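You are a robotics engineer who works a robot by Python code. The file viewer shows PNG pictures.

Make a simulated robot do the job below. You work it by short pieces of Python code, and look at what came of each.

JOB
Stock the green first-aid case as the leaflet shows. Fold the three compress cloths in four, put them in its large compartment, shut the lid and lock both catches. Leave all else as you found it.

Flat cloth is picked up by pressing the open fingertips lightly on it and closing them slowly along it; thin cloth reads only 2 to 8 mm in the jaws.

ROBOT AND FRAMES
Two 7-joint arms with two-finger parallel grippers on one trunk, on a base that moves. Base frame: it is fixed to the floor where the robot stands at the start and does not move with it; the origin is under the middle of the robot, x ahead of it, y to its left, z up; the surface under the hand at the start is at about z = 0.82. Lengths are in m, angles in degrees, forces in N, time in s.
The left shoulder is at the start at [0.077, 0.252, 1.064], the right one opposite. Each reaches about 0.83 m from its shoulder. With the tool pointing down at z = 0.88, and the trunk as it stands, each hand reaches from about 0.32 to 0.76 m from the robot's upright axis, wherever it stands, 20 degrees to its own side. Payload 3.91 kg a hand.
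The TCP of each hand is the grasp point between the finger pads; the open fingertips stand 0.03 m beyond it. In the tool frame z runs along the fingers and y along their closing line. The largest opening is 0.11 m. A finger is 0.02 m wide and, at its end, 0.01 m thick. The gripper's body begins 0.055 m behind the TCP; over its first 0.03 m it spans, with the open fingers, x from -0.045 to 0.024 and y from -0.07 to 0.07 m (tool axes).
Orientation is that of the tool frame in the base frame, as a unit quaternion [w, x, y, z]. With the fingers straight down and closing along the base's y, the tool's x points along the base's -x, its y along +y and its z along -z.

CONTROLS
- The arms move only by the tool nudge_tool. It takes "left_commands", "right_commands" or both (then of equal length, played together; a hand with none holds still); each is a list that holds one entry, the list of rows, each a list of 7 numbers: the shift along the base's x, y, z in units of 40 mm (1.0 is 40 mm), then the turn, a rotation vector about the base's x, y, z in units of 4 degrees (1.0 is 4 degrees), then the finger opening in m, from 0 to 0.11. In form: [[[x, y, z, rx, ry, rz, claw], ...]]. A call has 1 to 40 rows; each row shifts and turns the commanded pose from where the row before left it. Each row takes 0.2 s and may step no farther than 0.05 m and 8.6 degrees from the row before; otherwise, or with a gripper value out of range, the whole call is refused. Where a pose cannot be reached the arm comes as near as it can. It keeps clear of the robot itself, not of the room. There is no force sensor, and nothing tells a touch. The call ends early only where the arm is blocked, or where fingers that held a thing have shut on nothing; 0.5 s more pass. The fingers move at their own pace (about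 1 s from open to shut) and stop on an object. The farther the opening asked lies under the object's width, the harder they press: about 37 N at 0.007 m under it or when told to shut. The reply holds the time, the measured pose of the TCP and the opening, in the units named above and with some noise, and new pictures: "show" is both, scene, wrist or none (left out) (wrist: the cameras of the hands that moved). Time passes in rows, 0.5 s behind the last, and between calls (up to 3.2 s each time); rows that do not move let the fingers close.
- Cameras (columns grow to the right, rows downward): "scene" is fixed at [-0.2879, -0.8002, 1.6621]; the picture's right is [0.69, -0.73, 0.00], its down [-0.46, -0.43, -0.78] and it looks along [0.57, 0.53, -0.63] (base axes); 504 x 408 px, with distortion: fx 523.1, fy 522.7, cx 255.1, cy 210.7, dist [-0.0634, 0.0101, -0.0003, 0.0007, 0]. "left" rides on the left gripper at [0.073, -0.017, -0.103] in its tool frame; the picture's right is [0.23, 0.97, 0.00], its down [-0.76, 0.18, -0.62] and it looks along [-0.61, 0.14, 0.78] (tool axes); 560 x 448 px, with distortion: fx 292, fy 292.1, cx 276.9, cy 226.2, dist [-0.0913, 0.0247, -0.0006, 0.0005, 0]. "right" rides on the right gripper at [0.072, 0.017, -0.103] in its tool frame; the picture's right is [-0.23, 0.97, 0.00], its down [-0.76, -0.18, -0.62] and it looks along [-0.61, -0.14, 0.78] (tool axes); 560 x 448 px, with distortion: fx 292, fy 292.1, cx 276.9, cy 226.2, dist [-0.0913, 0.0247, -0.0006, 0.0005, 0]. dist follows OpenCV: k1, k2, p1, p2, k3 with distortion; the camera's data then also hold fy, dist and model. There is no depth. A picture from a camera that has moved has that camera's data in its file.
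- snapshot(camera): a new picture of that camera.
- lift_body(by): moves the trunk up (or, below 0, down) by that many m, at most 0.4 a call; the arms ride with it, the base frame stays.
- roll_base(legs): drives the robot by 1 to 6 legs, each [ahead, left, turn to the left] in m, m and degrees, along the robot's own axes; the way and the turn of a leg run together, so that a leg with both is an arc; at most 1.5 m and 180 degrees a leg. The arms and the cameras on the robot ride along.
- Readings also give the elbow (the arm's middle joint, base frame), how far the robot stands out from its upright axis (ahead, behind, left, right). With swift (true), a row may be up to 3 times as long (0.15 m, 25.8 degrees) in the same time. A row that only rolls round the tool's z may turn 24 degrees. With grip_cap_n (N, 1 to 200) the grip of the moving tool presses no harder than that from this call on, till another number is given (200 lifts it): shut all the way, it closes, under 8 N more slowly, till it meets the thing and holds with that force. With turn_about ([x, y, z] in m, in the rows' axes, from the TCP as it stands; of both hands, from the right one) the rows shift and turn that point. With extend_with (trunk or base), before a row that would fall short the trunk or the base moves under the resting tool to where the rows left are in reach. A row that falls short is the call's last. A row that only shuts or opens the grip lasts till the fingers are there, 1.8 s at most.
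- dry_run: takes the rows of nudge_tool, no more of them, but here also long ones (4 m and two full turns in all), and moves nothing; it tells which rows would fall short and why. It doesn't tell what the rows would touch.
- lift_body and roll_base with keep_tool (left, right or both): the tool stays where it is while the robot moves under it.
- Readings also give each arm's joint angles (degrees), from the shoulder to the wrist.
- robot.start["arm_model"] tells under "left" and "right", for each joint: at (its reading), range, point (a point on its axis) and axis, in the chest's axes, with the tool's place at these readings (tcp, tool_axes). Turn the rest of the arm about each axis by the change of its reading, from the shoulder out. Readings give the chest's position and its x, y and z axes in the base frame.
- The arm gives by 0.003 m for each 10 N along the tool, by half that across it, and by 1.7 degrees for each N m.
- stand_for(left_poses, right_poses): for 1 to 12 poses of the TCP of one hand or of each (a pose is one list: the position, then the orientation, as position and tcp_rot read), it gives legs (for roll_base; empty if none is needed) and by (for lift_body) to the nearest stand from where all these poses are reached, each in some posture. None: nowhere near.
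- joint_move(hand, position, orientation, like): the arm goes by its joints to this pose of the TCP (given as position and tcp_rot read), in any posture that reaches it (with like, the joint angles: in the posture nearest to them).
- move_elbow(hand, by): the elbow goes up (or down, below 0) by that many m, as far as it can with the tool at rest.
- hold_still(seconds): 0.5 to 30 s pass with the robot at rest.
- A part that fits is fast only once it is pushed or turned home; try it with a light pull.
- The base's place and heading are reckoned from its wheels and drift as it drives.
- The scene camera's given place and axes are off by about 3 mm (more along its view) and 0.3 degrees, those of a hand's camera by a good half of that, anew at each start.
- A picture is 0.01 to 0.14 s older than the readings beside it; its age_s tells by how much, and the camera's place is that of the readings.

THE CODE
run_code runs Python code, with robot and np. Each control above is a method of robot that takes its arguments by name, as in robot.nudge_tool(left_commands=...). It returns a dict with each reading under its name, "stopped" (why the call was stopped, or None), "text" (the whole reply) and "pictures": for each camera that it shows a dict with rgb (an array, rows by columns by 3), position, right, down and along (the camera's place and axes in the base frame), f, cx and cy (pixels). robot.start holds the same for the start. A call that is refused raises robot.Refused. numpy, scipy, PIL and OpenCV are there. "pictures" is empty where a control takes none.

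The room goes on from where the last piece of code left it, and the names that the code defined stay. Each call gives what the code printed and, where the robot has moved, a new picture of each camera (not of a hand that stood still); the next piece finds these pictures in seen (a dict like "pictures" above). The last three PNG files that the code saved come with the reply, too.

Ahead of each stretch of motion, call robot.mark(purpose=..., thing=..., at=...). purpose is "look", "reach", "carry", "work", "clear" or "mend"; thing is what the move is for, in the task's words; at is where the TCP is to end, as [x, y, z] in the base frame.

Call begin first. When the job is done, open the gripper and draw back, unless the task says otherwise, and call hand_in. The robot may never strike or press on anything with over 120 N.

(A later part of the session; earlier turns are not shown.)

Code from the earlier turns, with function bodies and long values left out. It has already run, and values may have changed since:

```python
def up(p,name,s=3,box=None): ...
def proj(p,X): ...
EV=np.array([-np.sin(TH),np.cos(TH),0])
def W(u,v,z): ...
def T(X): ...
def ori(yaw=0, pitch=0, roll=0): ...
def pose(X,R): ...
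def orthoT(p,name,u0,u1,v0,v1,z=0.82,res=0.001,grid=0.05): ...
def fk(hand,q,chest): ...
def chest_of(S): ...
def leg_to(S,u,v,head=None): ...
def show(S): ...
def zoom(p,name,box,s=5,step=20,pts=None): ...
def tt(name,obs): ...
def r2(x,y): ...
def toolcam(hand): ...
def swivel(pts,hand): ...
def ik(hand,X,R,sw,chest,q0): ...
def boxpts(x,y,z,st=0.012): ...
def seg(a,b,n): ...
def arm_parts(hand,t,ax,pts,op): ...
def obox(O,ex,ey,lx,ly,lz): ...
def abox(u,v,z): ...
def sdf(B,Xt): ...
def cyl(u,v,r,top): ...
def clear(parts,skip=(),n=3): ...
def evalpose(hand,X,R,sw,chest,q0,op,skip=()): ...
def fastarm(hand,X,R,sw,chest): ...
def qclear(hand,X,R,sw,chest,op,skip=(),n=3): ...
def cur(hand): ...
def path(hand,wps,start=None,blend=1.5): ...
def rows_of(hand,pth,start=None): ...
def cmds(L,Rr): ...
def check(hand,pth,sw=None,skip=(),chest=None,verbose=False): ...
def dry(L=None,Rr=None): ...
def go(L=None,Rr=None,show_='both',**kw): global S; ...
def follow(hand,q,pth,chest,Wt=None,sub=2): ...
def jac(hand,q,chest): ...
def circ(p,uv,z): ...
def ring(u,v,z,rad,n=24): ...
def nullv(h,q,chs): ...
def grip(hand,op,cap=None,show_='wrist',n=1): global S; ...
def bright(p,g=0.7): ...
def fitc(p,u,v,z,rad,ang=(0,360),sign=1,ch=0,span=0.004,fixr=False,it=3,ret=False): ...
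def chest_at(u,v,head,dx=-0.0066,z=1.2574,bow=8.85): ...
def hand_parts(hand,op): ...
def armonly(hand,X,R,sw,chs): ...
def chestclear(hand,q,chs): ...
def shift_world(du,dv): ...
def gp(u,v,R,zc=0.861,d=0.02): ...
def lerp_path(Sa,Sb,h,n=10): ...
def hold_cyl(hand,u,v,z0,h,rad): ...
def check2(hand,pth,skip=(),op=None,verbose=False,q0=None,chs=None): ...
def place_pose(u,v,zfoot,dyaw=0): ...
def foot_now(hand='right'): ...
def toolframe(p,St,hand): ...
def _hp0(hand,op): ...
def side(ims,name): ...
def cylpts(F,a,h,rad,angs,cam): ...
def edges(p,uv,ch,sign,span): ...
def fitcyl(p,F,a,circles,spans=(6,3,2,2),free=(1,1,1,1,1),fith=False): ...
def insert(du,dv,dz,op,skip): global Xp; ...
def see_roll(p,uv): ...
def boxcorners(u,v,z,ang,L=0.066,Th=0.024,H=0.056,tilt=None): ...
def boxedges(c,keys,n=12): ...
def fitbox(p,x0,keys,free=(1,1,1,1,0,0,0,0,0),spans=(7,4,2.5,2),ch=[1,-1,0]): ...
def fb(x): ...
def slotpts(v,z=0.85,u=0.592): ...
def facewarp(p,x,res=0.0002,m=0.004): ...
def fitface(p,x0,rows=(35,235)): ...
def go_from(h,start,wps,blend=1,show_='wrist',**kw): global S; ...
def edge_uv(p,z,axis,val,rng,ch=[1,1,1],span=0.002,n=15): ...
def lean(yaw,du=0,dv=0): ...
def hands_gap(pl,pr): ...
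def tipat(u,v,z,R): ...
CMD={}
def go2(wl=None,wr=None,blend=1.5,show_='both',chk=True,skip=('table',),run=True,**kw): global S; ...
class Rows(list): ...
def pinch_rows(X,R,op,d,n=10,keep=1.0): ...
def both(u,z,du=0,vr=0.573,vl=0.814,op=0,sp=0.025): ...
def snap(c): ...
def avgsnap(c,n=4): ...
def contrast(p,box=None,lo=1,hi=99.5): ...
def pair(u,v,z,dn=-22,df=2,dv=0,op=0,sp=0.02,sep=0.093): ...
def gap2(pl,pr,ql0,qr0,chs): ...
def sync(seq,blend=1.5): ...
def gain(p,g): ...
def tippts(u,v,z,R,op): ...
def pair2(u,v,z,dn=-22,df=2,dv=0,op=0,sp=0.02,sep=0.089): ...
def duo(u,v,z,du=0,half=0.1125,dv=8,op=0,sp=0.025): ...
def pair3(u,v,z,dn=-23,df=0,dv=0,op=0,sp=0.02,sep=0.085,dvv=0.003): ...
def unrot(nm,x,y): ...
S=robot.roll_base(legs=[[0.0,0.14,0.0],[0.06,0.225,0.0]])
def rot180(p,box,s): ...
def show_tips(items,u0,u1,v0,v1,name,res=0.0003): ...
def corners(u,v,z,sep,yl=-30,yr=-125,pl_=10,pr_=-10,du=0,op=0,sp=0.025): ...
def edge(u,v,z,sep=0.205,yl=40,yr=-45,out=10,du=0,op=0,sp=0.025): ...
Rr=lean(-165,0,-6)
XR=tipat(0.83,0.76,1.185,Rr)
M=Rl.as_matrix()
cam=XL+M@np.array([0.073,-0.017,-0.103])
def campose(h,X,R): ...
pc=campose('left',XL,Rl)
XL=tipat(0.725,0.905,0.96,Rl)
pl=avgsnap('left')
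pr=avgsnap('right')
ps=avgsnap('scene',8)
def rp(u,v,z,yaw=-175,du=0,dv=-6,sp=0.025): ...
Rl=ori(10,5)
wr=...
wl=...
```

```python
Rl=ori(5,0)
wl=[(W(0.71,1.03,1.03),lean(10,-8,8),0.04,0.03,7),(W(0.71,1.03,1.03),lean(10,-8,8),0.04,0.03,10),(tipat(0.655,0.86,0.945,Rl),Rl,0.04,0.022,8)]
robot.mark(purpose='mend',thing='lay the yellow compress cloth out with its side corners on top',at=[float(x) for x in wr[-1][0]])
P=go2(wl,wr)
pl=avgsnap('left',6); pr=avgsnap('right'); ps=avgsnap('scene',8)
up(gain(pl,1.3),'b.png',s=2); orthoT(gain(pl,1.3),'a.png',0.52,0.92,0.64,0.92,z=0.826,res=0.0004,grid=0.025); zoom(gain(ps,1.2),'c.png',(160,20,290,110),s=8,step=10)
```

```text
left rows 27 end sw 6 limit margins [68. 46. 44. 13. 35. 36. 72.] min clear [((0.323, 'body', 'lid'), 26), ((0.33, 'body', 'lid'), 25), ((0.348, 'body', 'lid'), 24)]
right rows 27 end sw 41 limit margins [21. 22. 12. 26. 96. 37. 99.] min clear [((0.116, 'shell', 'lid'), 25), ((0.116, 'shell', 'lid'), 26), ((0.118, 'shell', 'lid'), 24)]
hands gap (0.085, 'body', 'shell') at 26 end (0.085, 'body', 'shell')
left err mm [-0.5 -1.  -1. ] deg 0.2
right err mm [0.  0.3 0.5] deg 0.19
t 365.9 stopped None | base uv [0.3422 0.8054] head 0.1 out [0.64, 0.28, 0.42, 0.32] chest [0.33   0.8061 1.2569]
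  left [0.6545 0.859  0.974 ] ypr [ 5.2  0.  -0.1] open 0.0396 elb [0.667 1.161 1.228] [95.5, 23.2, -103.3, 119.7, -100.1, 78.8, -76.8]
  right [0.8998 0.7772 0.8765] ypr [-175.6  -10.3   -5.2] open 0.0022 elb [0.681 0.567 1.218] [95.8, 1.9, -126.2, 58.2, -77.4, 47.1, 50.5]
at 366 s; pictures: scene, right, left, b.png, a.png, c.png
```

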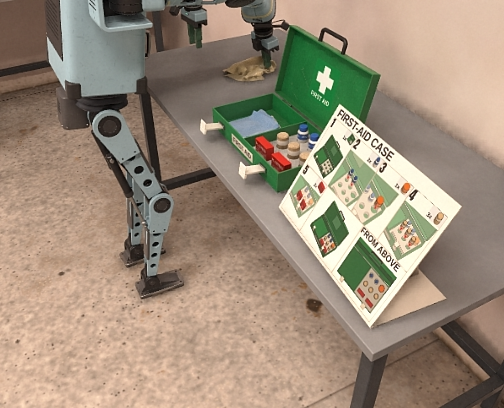

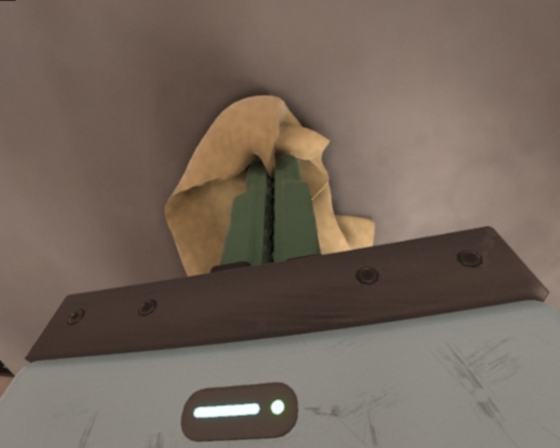

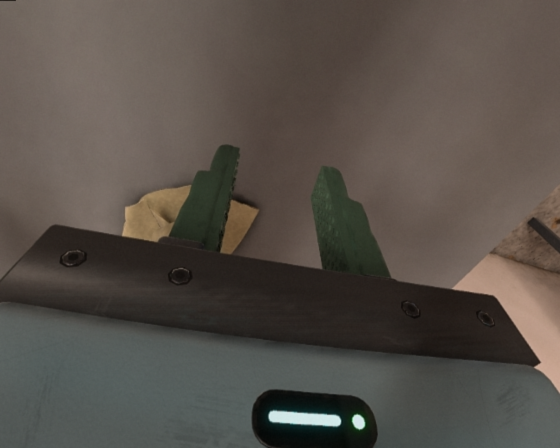

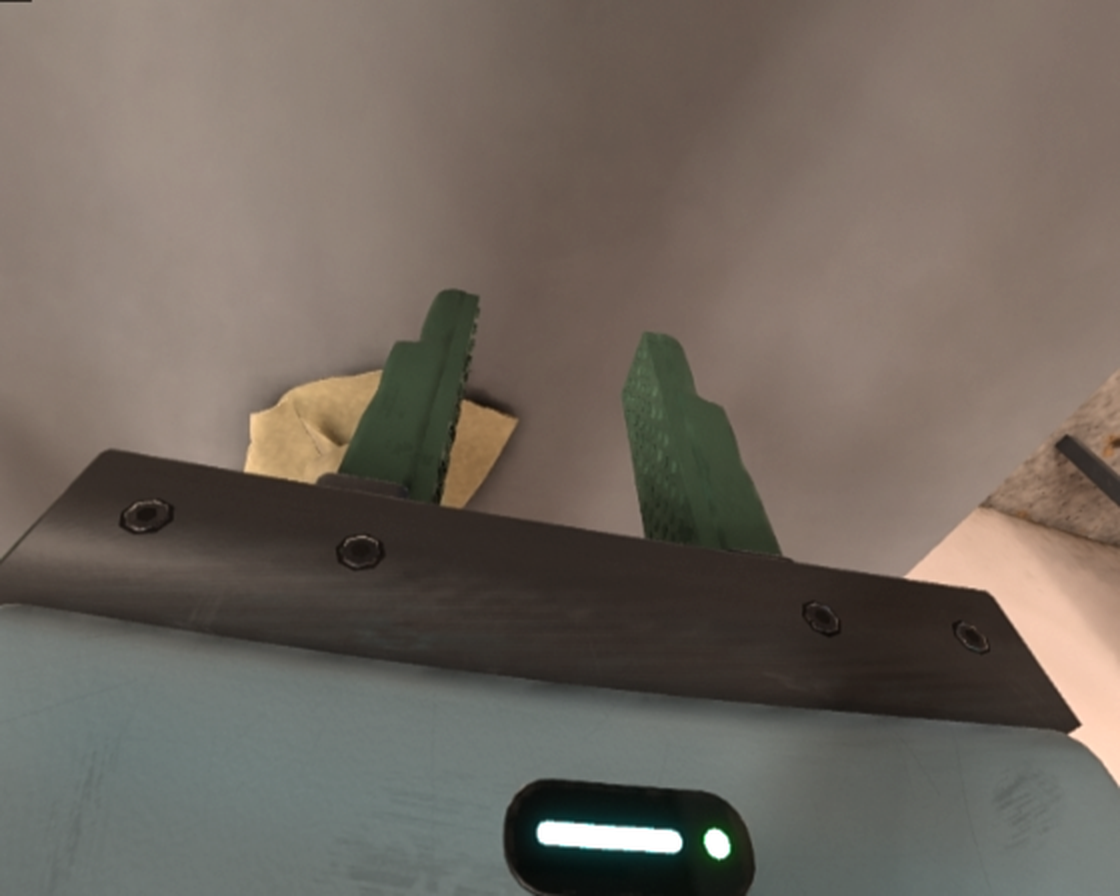

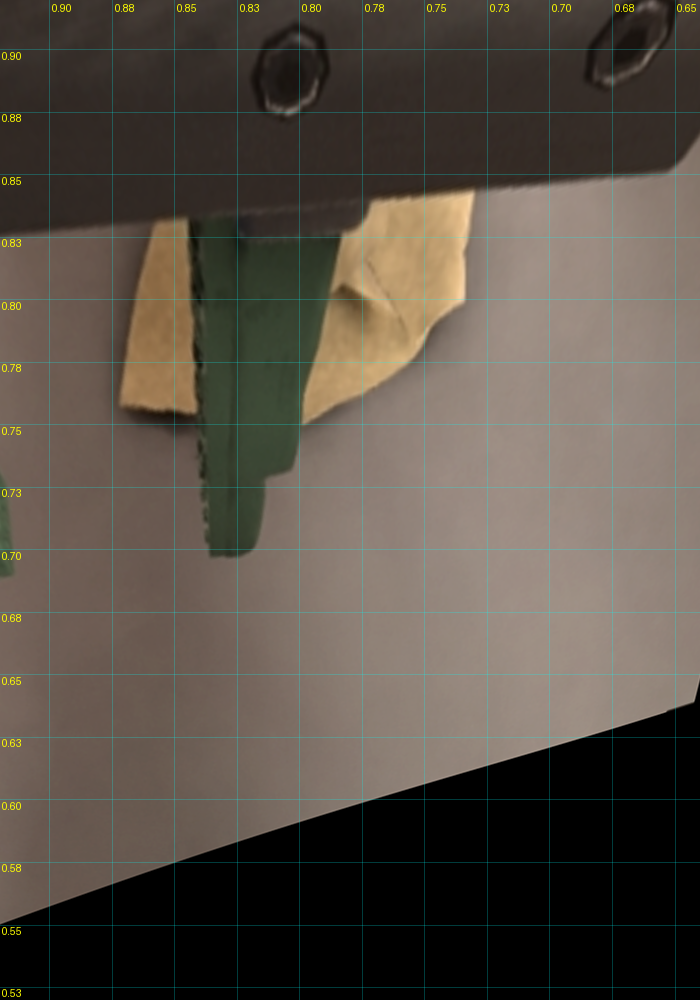

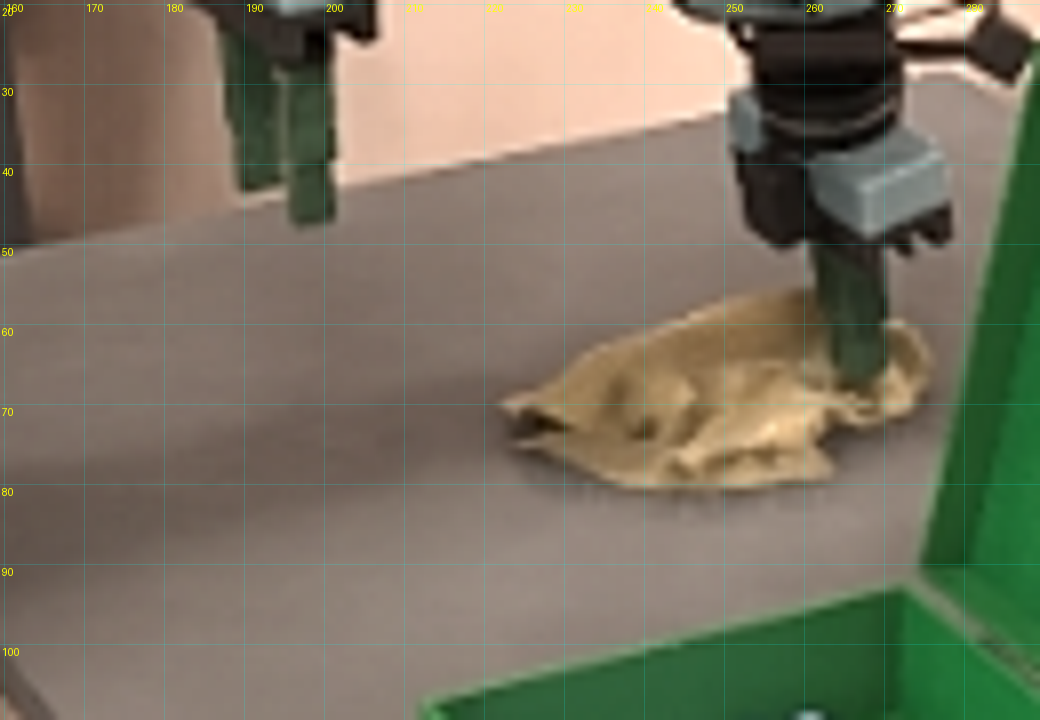

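```python
Rl=ori(5,8)
wl=[(tipat(0.755,0.825,0.925,Rl),Rl,0.075,0.025)]
pL=path('left',wl,start=CMD['left']); hands_gap(pL,[CMD['right']+(0.0,)])
robot.mark(purpose='reach',thing='side corner of the yellow compress cloth',at=[float(x) for x in wl[0][0]])
go2(wl,None,run=False)
```

```text
hands gap (0.013, 'body', 'shell') at 5 end (0.013, 'body', 'shell')
left rows 6 end sw 8 limit margins [74. 38. 43. 26. 59. 36. 86.] min clear [((0.27, 'body', 'lid'), 5), ((0.273, 'body', 'lid'), 4), ((0.282, 'body', 'lid'), 3)]
every row is in reach
at 366 s; pictures: scene
```

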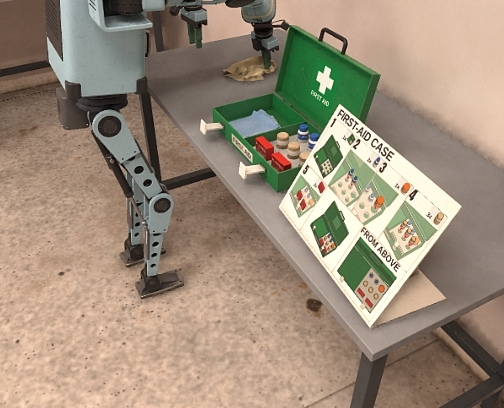

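```python
Rl=ori(5,14)
wl=[(tipat(0.745,0.83,0.925,Rl),Rl,0.075,0.025)]
pL=path('left',wl,start=CMD['left']); hands_gap(pL,[CMD['right']+(0.0,)])
robot.mark(purpose='reach',thing='side corner of the yellow compress cloth',at=[float(x) for x in wl[0][0]])
P=go2(wl,None)
pl2=pl; pl=avgsnap('left',6)
zoom(gain(pl,1.3),'b.png',(110,90,390,270),s=4.4); orthoT(gain(pl,1.3),'a.png',0.72,0.96,0.70,0.92,z=0.83,res=0.00025,grid=0.025)
```

```text
hands gap (0.025, 'body', 'shell') at 5 end (0.025, 'body', 'shell')
left rows 6 end sw 9 limit margins [74. 39. 40. 25. 51. 36. 94.] min clear [((0.276, 'body', 'lid'), 5), ((0.279, 'body', 'lid'), 4), ((0.287, 'body', 'lid'), 3)]
left err mm [-0.5 -0.9 -1.4] deg 0.09
t 367.7 stopped None | base uv [0.3422 0.8054] head 0.1 out [0.64, 0.28, 0.37, 0.32] chest [0.3295 0.806  1.2572]
  left [0.7373 0.8284 0.9527] ypr [ 5.1 14.  -0.1] open 0.0757 elb [0.677 1.12  1.227] [95.7, 15.7, -107.2, 106.9, -112.7, 76.1, -78.0]
  right [0.8999 0.7769 0.8762] ypr [-175.6  -10.3   -5.2] open 0.0022 elb [0.681 0.567 1.217] [95.5, 1.8, -126.1, 57.9, -77.3, 47.2, 50.2]
at 368 s; pictures: scene, left, b.png, a.png
```

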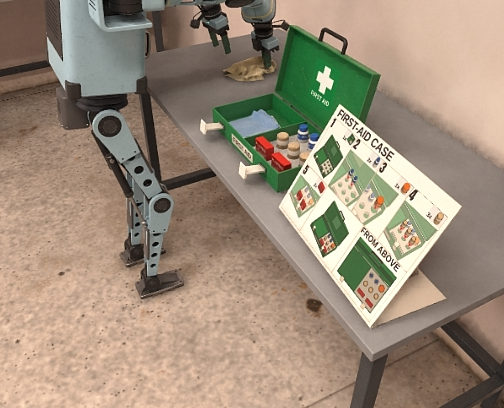

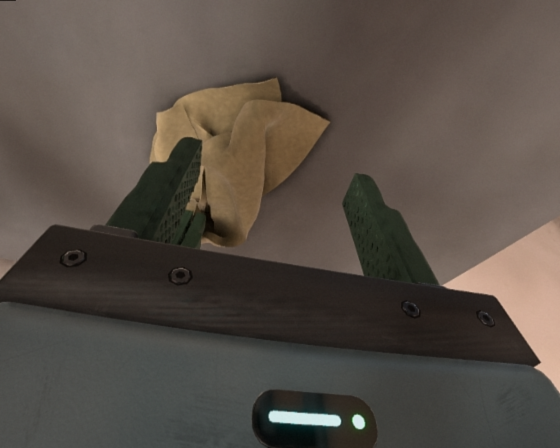

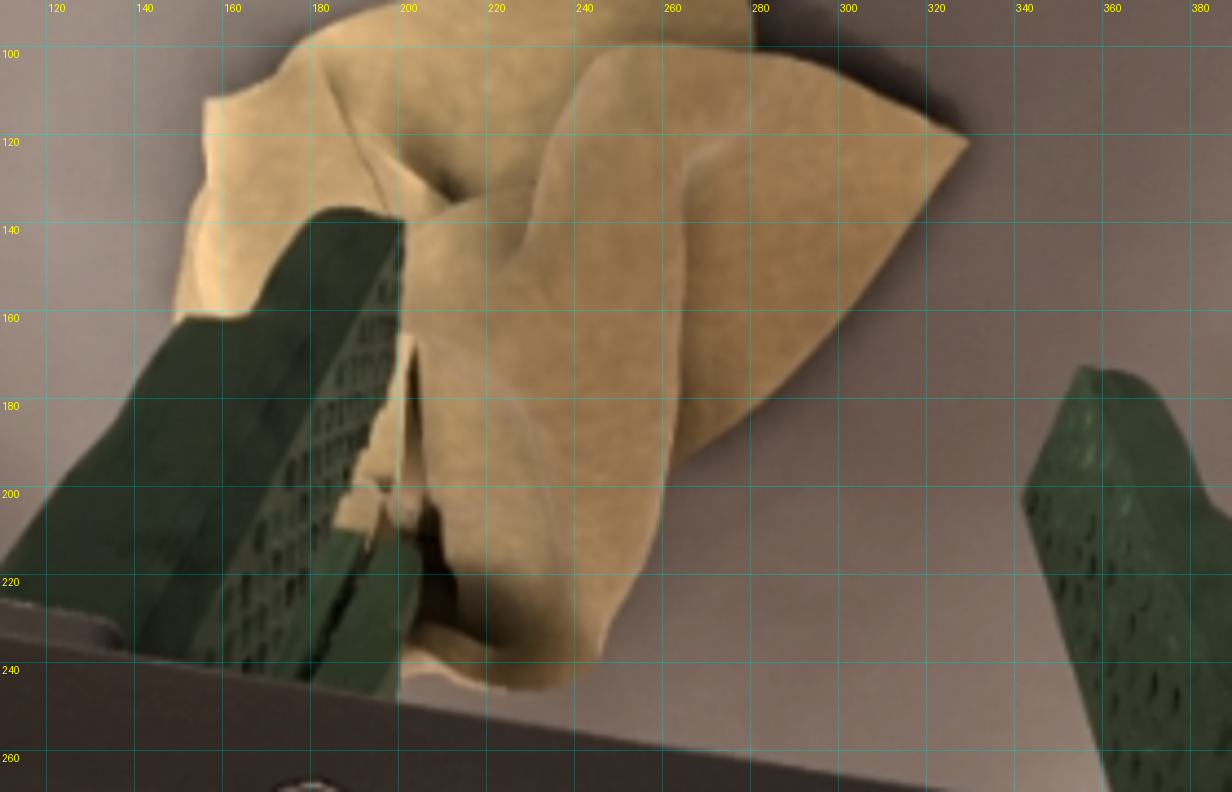

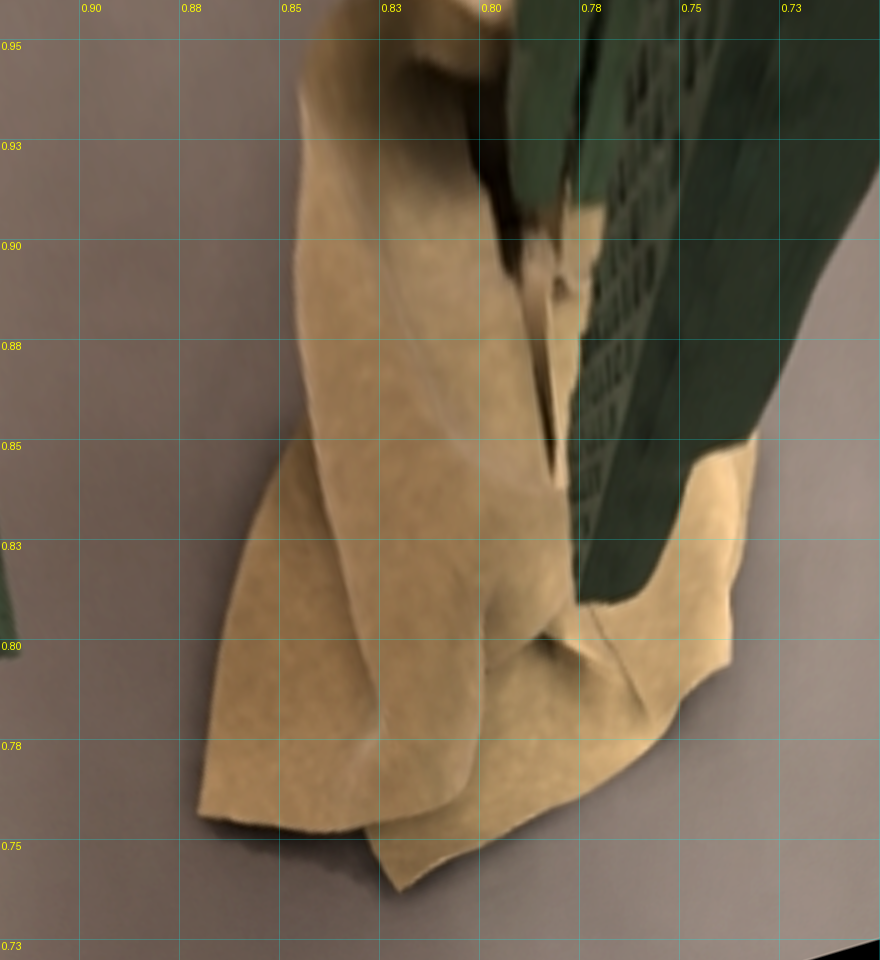

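```python
import inspect
show(S)
pl=avgsnap('left',4); pr=avgsnap('right',4); ps=avgsnap('scene',4)
from PIL import Image
Image.fromarray(pl['rgb'].astype(np.uint8)).resize((1120,896)).save('l.png')
Image.fromarray(pr['rgb'].astype(np.uint8)).resize((1120,896)).save('r.png')
Image.fromarray(ps['rgb'].astype(np.uint8)).resize((1008,816)).save('s.png')
```

```text
t 367.7 stopped None | base uv [0.3422 0.8054] head 0.1 out [0.64, 0.28, 0.37, 0.32] chest [0.3295 0.806  1.2572]
  left [0.7373 0.8284 0.9527] ypr [ 5.1 14.  -0.1] open 0.0757 elb [0.677 1.12  1.227] [95.7, 15.7, -107.2, 106.9, -112.7, 76.1, -78.0]
  right [0.8999 0.7769 0.8762] ypr [-175.6  -10.3   -5.2] open 0.0022 elb [0.681 0.567 1.217] [95.5, 1.8, -126.1, 57.9, -77.3, 47.2, 50.2]
at 368 s; pictures: l.png, r.png, s.png
```

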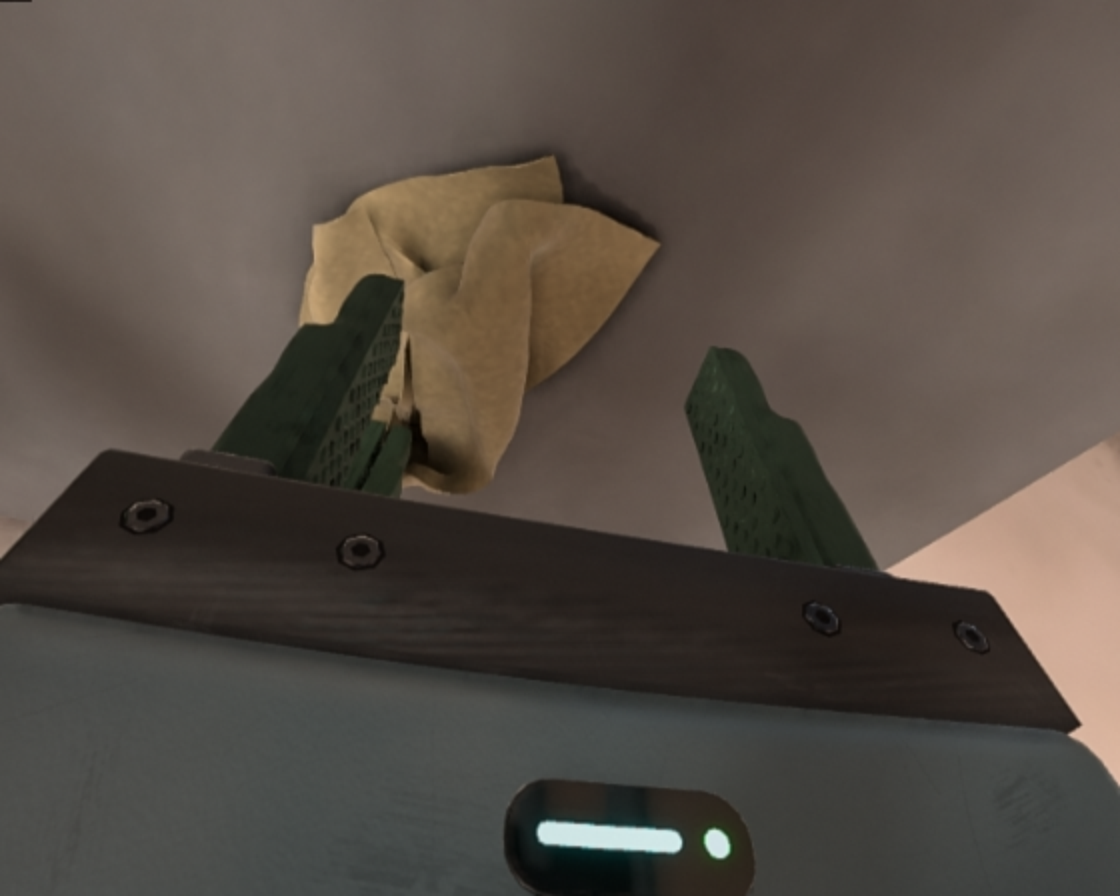

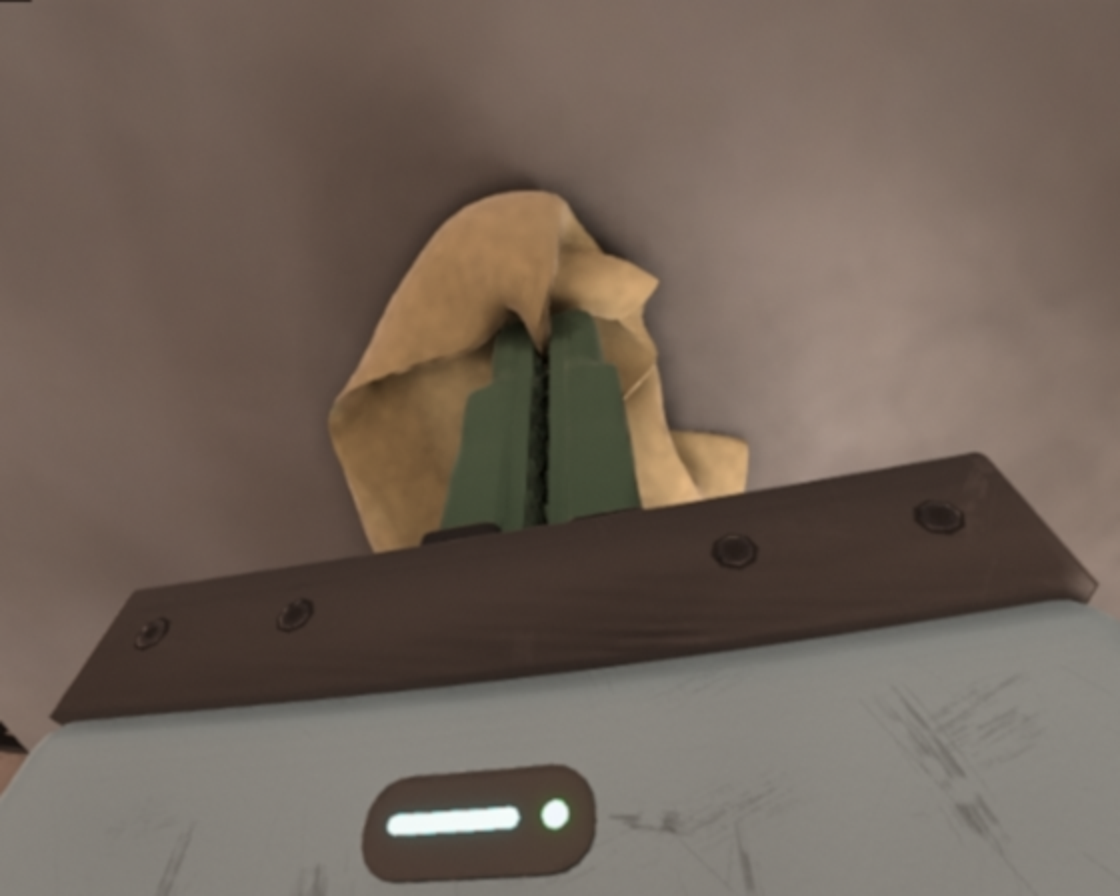

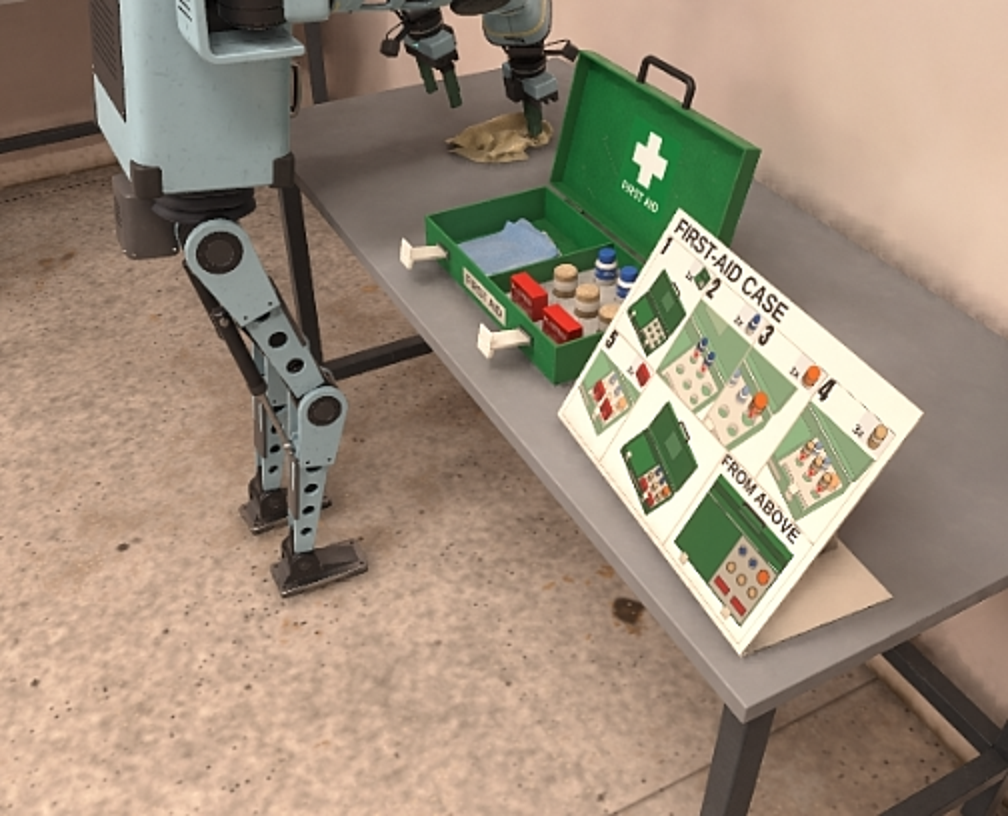

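```python
orthoT(gain(pl,1.3),'o1.png',0.68,1.0,0.68,0.94,z=0.828,res=0.0003,grid=0.02)
orthoT(gain(pr,1.2),'o2.png',0.68,1.0,0.68,0.94,z=0.828,res=0.0003,grid=0.02)
zoom(ps,'z.png',(215,45,290,95),s=12,step=10)
```

```text
at 368 s; pictures: o1.png, o2.png, z.png
```

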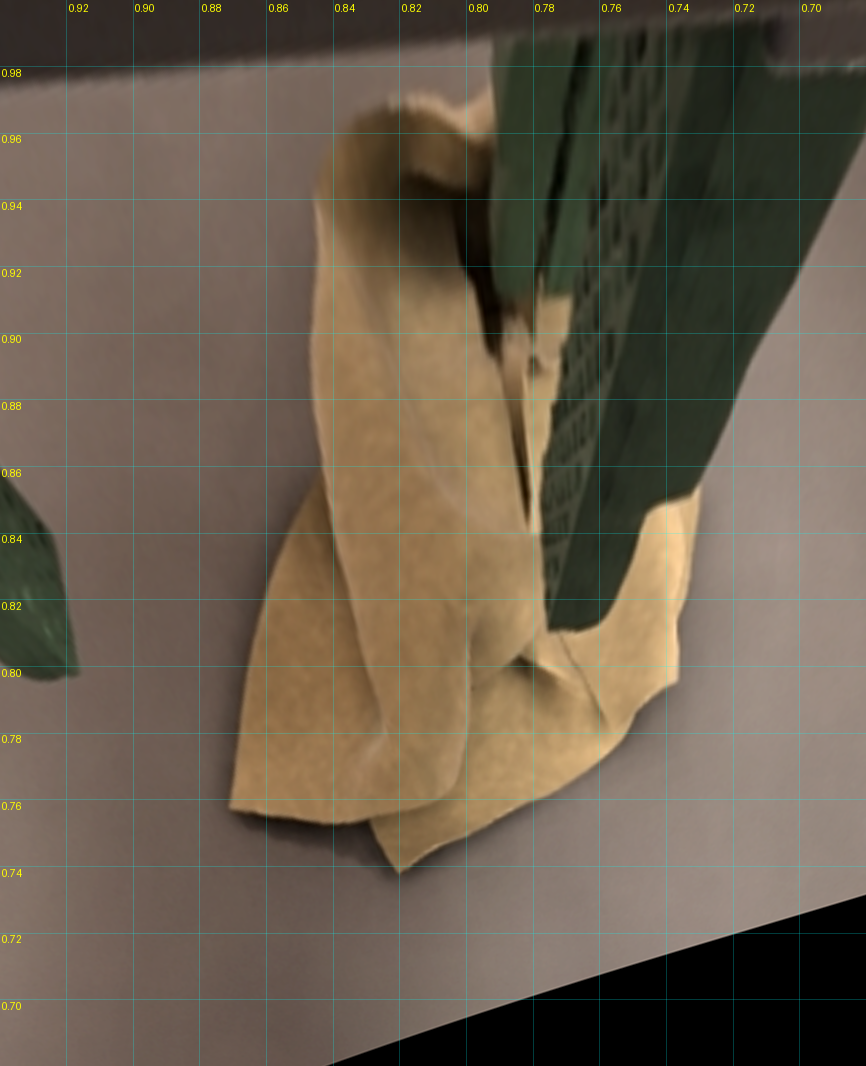

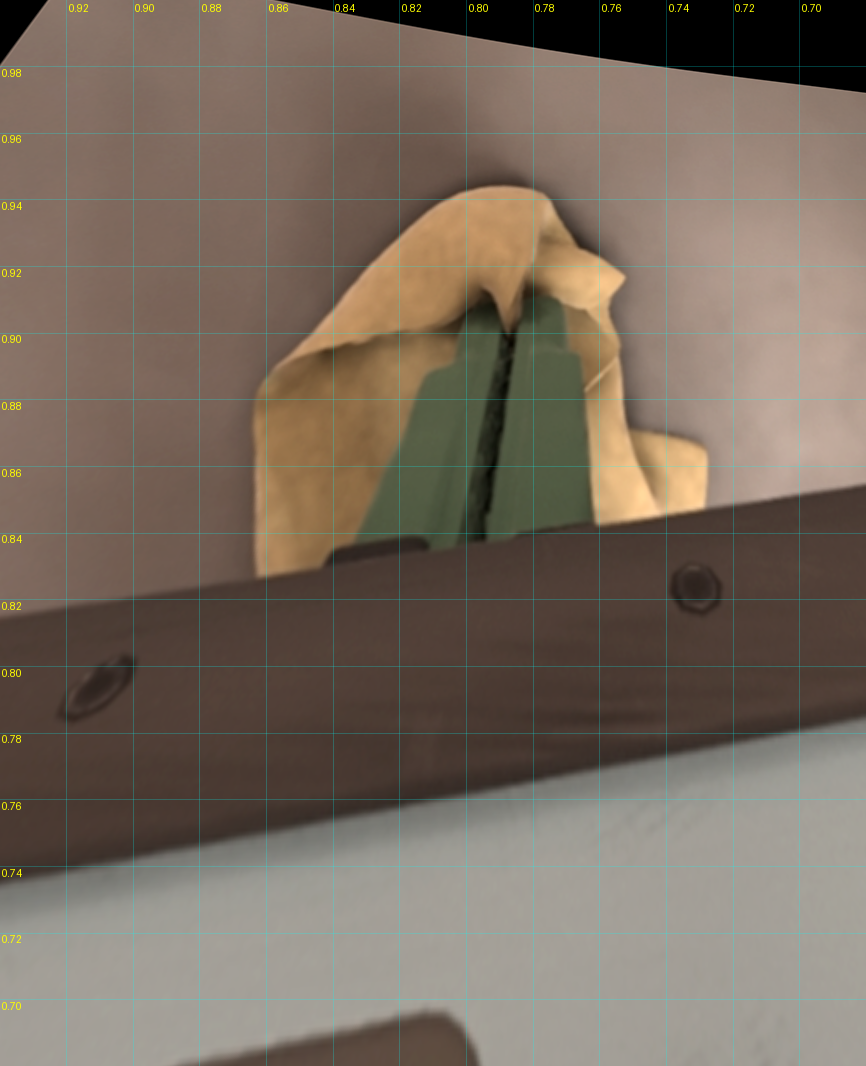

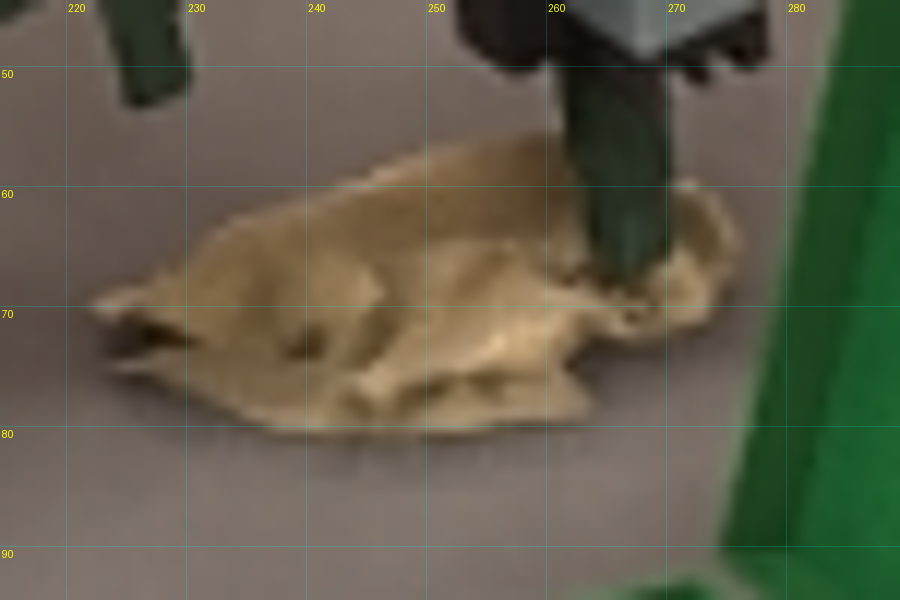

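```python
tt('cornerB',[(pl,330,121.6),(ps,222.3,70)])
tt('cornerA',[(pl,276.5,78),(ps,223.5,75)])
tt('c3',[(pl,157,113),(ps,245,76.5)])
tt('c3b',[(pl,157,113),(ps,238,80)])
tt('c4',[(pr,374,221),(ps,264,78.5)])
zoom(gain(pl,1.4),'z.png',(140,60,350,260),s=5,step=20)
print(T(pl['position']),T(pr['position']),T(ps['position']))
```

```text
cornerB [0.7584 0.8711 0.8288] [0.0012, 0.0012]
cornerA [0.7386 0.82   0.8326] [0.002, 0.002]
c3 [0.7879 0.742  0.8456] [0.0036, 0.0036]
c3b [0.7721 0.7452 0.8442] [0.01, 0.01]
c4 [0.8645 0.7287 0.8286] [0.0015, 0.0015]
[0.6436 0.8028 1.0355] [0.9544 0.7552 0.9896] [-0.0176 -0.8502  1.6621]
at 368 s; pictures: z.png
```

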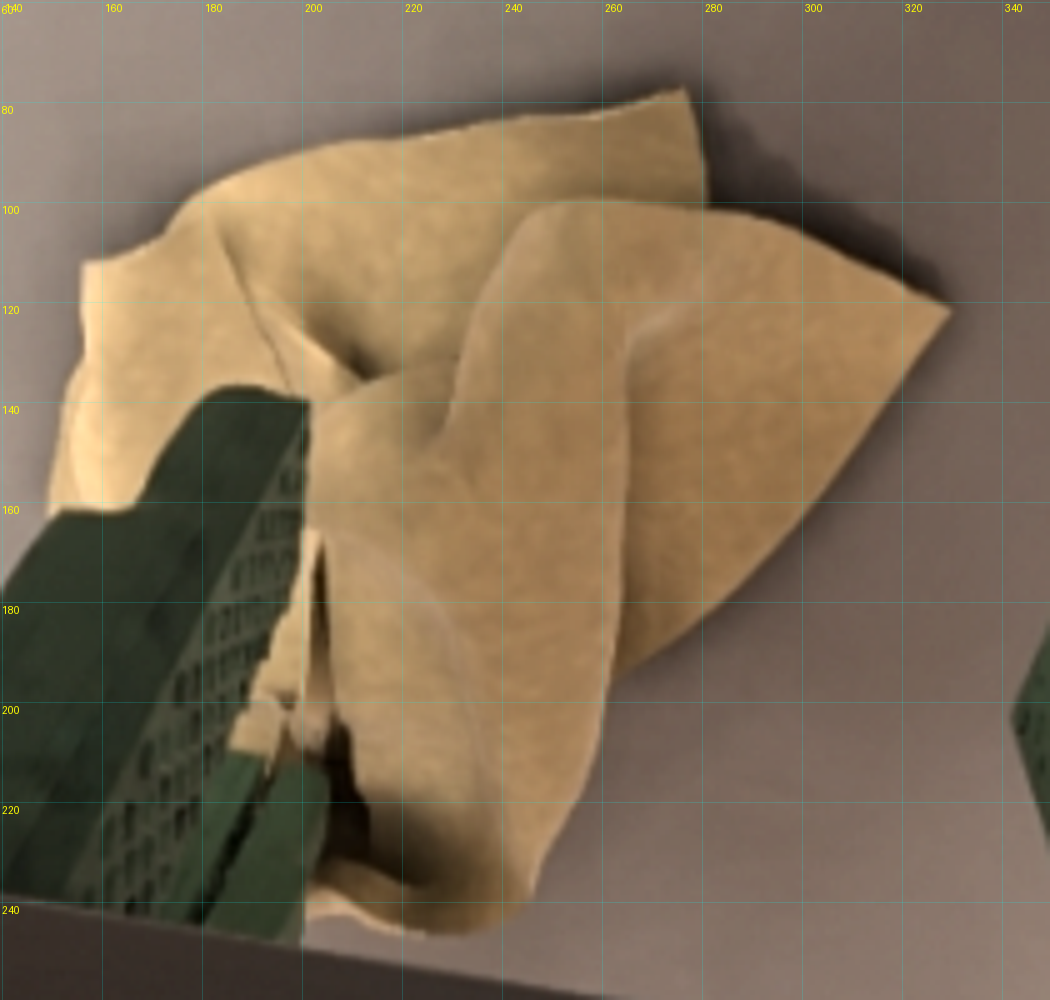

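```python
import dis
Rb=lean(-45,-6,6)
cu,cv=0.7745,0.855
wl=[(tipat(cu-0.004,cv+0.003,0.862,Rb),Rb,0.038,0.03),(tipat(cu,cv,0.8205,Rb),Rb,0.038,0.012)]
r=go2(wl,None,run=False)
show_tips([(gain(pl,1.3),0.83,tippts(cu,cv,0.83,Rb,0.038))],0.72,0.84,0.78,0.90,'t.png',res=0.00015)
print(pinch_rows.__doc__, go2.__doc__, Rows.__doc__)
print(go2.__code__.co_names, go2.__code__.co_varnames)
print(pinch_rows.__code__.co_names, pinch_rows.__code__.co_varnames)
print(pinch_rows(tipat(cu,cv,0.8205,Rb),Rb,0.038,EV,keep=0)[:3])
```

```text
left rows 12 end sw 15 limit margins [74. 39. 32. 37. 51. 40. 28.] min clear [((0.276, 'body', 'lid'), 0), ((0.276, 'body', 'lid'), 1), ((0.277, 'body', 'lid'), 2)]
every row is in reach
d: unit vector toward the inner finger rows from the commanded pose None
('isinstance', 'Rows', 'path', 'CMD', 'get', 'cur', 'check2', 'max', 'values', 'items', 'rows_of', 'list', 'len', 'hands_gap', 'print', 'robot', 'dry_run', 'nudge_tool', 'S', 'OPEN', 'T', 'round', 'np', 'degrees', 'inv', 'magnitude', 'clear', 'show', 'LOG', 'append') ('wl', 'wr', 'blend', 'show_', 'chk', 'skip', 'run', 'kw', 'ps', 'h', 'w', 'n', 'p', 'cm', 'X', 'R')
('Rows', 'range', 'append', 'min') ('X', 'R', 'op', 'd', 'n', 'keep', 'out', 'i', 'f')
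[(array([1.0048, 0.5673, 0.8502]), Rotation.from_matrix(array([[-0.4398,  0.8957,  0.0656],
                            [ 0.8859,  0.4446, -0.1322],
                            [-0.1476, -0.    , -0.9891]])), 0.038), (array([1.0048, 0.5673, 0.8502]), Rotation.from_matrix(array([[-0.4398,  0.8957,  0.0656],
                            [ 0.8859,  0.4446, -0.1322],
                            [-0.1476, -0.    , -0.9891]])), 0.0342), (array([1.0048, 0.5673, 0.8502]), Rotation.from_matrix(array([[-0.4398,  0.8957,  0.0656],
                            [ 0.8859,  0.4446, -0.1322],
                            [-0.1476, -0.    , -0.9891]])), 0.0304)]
at 368 s; pictures: scene, t.png
```

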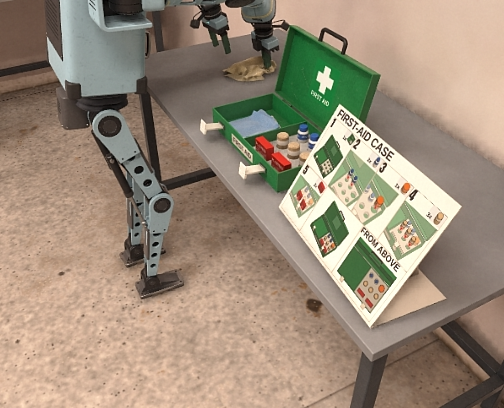

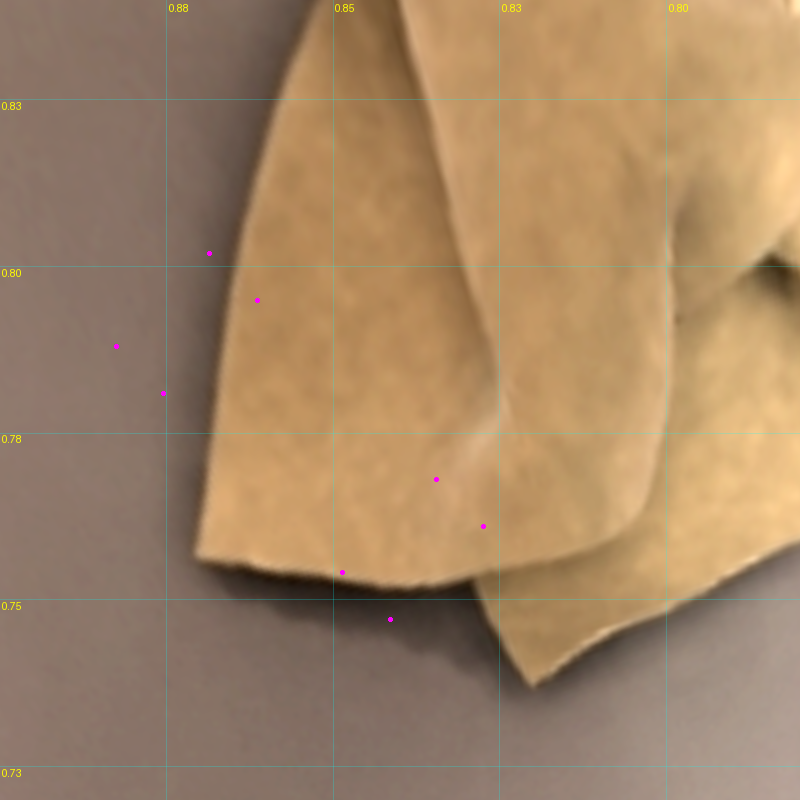

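```python
cu,cv=0.775,0.8535
Rb=lean(-45,-7,7)
wl=[(tipat(cu-0.004,cv+0.003,0.862,Rb),Rb,0.035,0.03),(tipat(cu,cv,0.8205,Rb),Rb,0.035,0.012)]
pL=path('left',wl); Xr,Rr=cur('right')[:2]
print(len(pL), type(pL[0]), len(pL[0]))
pR=[(Xr,Rr,0.0)]*len(pL)
print(hands_gap(pL,pR))
print([ (hands_gap([a],[b])) for a,b in list(zip(pL,pR))[::3]])
```

```text
12 <class 'tuple'> 3
hands gap (0.028, 'body', 'shell') at 0 end (0.04, 'body', 'body')
None
hands gap (0.028, 'body', 'shell') at 0 end (0.028, 'body', 'shell')
hands gap (0.049, 'body', 'shell') at 0 end (0.049, 'body', 'shell')
hands gap (0.043, 'body', 'body') at 0 end (0.043, 'body', 'body')
hands gap (0.04, 'body', 'body') at 0 end (0.04, 'body', 'body')
[None, None, None, None]
at 368 s; pictures: none, as the robot has not moved
```

```python
Xb=tipat(cu,cv,0.8205,Rb)
robot.mark(purpose='reach',thing='yellow compress cloth, second corner',at=[float(x) for x in Xb])
r=go2(wl,None,show_='wrist')
p1=r['left']
r=go2(Rows(pinch_rows(Xb,Rb,0.035,EV,n=8,keep=0)[1:]),None,show_='both',chk=False)
p2=r['left']
side([Image.fromarray(gain(p1,1.5)['rgb'].astype(np.uint8)).crop((140,80,420,304)).resize((700,560)),Image.fromarray(gain(p2,1.5)['rgb'].astype(np.uint8)).crop((140,80,420,304)).resize((700,560))],'z.png') if False else None
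zoom(gain(p1,1.5),'z1.png',(140,80,420,304),s=3,step=40)
zoom(gain(p2,1.5),'z2.png',(140,80,420,304),s=3,step=40)
```

```text
left rows 12 end sw 15 limit margins [74. 39. 31. 37. 51. 40. 29.] min clear [((0.276, 'body', 'lid'), 0), ((0.276, 'body', 'lid'), 1), ((0.277, 'body', 'lid'), 2)]
left err mm [ 0.2 -0.9  0.6] deg 0.49
t 370.5 stopped None | base uv [0.3422 0.8054] head 0.1 out [0.64, 0.28, 0.4, 0.32] chest [0.3289 0.8062 1.2573]
  left [0.7715 0.8562 0.8507] ypr [-44.8   9.8   0.4] open 0.0356 elb [0.667 1.137 1.185] [88.7, 18.5, -115.0, 92.2, -109.0, 54.9, -142.2]
  right [0.8996 0.7769 0.8763] ypr [-175.6  -10.3   -5.2] open 0.0022 elb [0.68  0.566 1.217] [95.4, 1.8, -126.1, 57.8, -77.3, 47.2, 50.1]
left err mm [ 0.4 -0.7  0.7] deg 0.43
t 374.3 stopped None | base uv [0.3422 0.8054] head 0.1 out [0.64, 0.28, 0.4, 0.32] chest [0.3293 0.8061 1.2572]
  left [0.7717 0.8565 0.8508] ypr [-44.9  10.    0.4] open 0.0011 elb [0.667 1.138 1.185] [88.7, 18.7, -115.0, 92.4, -109.2, 54.7, -142.2]
  right [0.8998 0.777  0.8764] ypr [-175.6  -10.3   -5.2] open 0.0022 elb [0.681 0.567 1.217] [95.5, 1.8, -126.1, 57.9, -77.3, 47.2, 50.2]
at 374 s; pictures: scene, left, z1.png, z2.png
```

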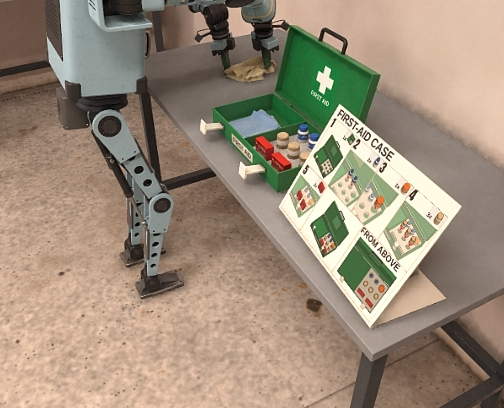

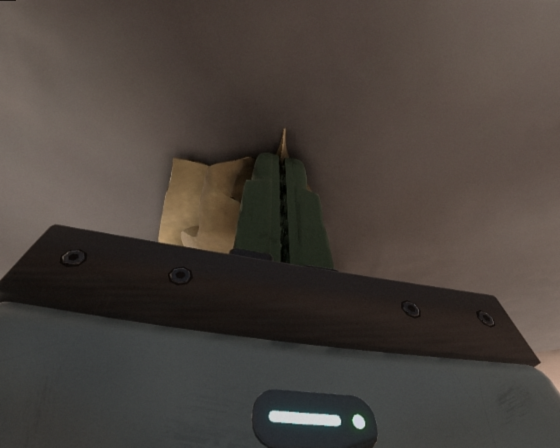

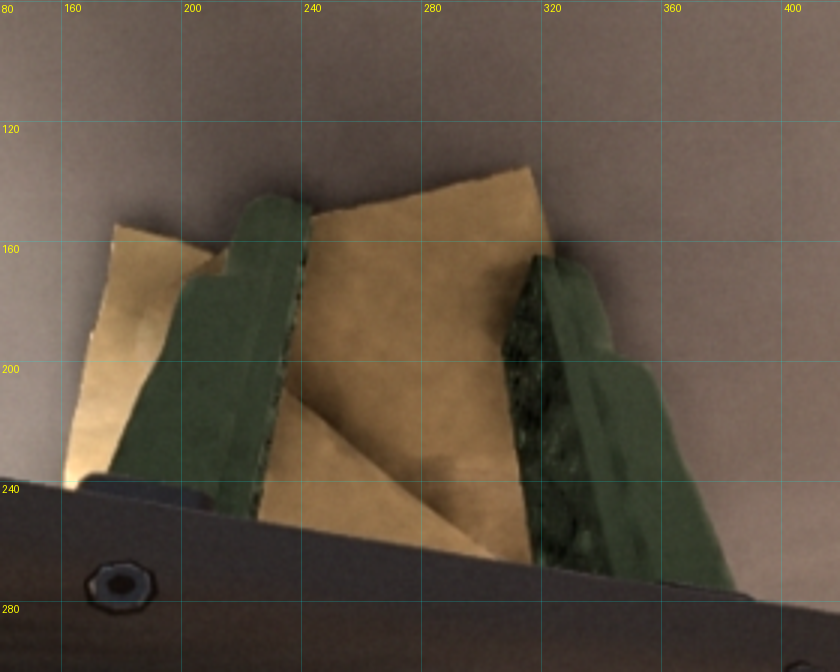

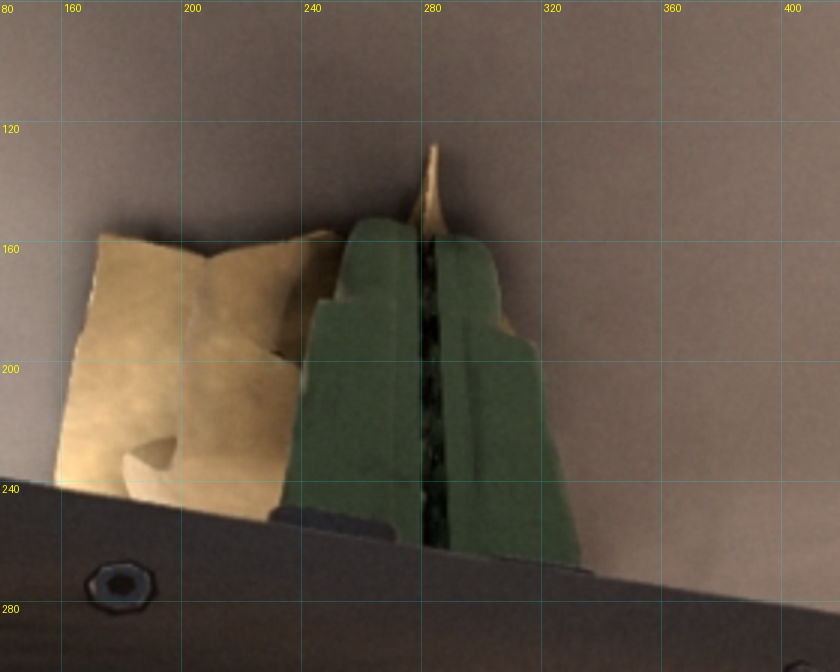

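```python
def pr_(c):
    for w in c: 
        X,R=w[0],w[1]; tip=X+R.apply([0,0,0.03]); print(np.round(T(X),3),np.round(T(tip),3),np.round(T(X+R.apply([1,0,0]))-T(X),2),np.round(T(X+R.apply([0,0,1]))-T(X),2),w[2:])
pr_(corners(0.74,0.80,0.30,0.2,yl=-40,yr=-135))
def two(ul,vl,zl,Rl,ur,vr,zr,Rr,op=0,sp=0.025):
    return ((tipat(ul,vl,0.8215+zl,Rl),Rl,op,sp),(tipat(ur,vr,0.828+zr,Rr),Rr,op,sp))
seq=[two(0.770,0.860,0.06,lean(-45,-7,8),0.890,0.770,0.075,lean(-172,-8,-7),sp=0.02),
     two(0.755,0.885,0.17,lean(-43,-6,9),0.820,0.730,0.18,lean(-152,-6,-9),sp=0.028),
     two(0.740,0.902,0.30,lean(-40,-6,10),0.736,0.700,0.30,lean(-135,-6,-10),sp=0.028)]
wl,wr=sync(seq)
r=go2(wl,wr,run=False)
```

```text
[0.738 0.903 1.151] [0.742 0.9   1.121] [-0.75  0.63 -0.17] [ 0.13 -0.11 -0.98] (0, 0.025)
[0.734 0.696 1.156] [0.738 0.7   1.127] [0.7  0.7  0.17] [ 0.12  0.12 -0.98] (0, 0.025)
left rows 15 end sw 10 limit margins [52. 42. 32. 29. 56. 39. 29.] min clear [((0.293, 'body', 'lid'), 0), ((0.296, 'body', 'lid'), 1), ((0.299, 'body', 'lid'), 2)]
right rows 15 end sw 25 limit margins [ 37.  25.  21.  28.  87.  51. 122.] min clear [((0.104, 'shell', 'lid'), 2), ((0.105, 'shell', 'lid'), 1), ((0.105, 'shell', 'lid'), 3)]
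hands gap (0.041, 'body', 'body') at 0 end (0.106, 'body', 'body')
every row is in reach
at 374 s; pictures: scene
```

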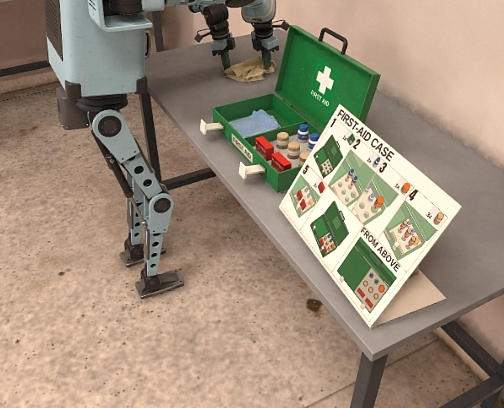

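```python
robot.mark(purpose='work',thing='yellow compress cloth',at=[float(x) for x in wl[-1][0]])
r=go2(wl,wr)
pl=avgsnap('left',3); pr=avgsnap('right',3); ps=avgsnap('scene',4)
zoom(gain(ps,1.2),'z.png',(170,0,310,110),s=7,step=20)
```

```text
left rows 15 end sw 10 limit margins [52. 42. 32. 29. 56. 39. 29.] min clear [((0.293, 'body', 'lid'), 0), ((0.296, 'body', 'lid'), 1), ((0.299, 'body', 'lid'), 2)]
right rows 15 end sw 25 limit margins [ 37.  25.  21.  28.  87.  51. 122.] min clear [((0.104, 'shell', 'lid'), 2), ((0.105, 'shell', 'lid'), 1), ((0.105, 'shell', 'lid'), 3)]
hands gap (0.041, 'body', 'body') at 0 end (0.106, 'body', 'body')
left err mm [ 0.5 -0.3 -1.8] deg 0.19
right err mm [ 0.2 -0.3 -0.1] deg 0.13
t 377.8 stopped None | base uv [0.3422 0.8054] head 0.1 out [0.47, 0.28, 0.49, 0.5] chest [0.33   0.8061 1.2569]
  left [0.7374 0.9069 1.1491] ypr [-39.8  10.9  -3.8] open 0.0011 elb [0.62  1.232 1.346] [118.6, 36.8, -98.5, 115.3, -78.0, 75.5, -142.5]
  right [0.7331 0.6945 1.1573] ypr [-135.2  -11.3   -2.9] open 0.0022 elb [0.593 0.384 1.405] [133.0, 35.2, -114.0, 116.0, -68.9, 64.9, 27.7]
at 379 s; pictures: scene, right, left, z.png
```

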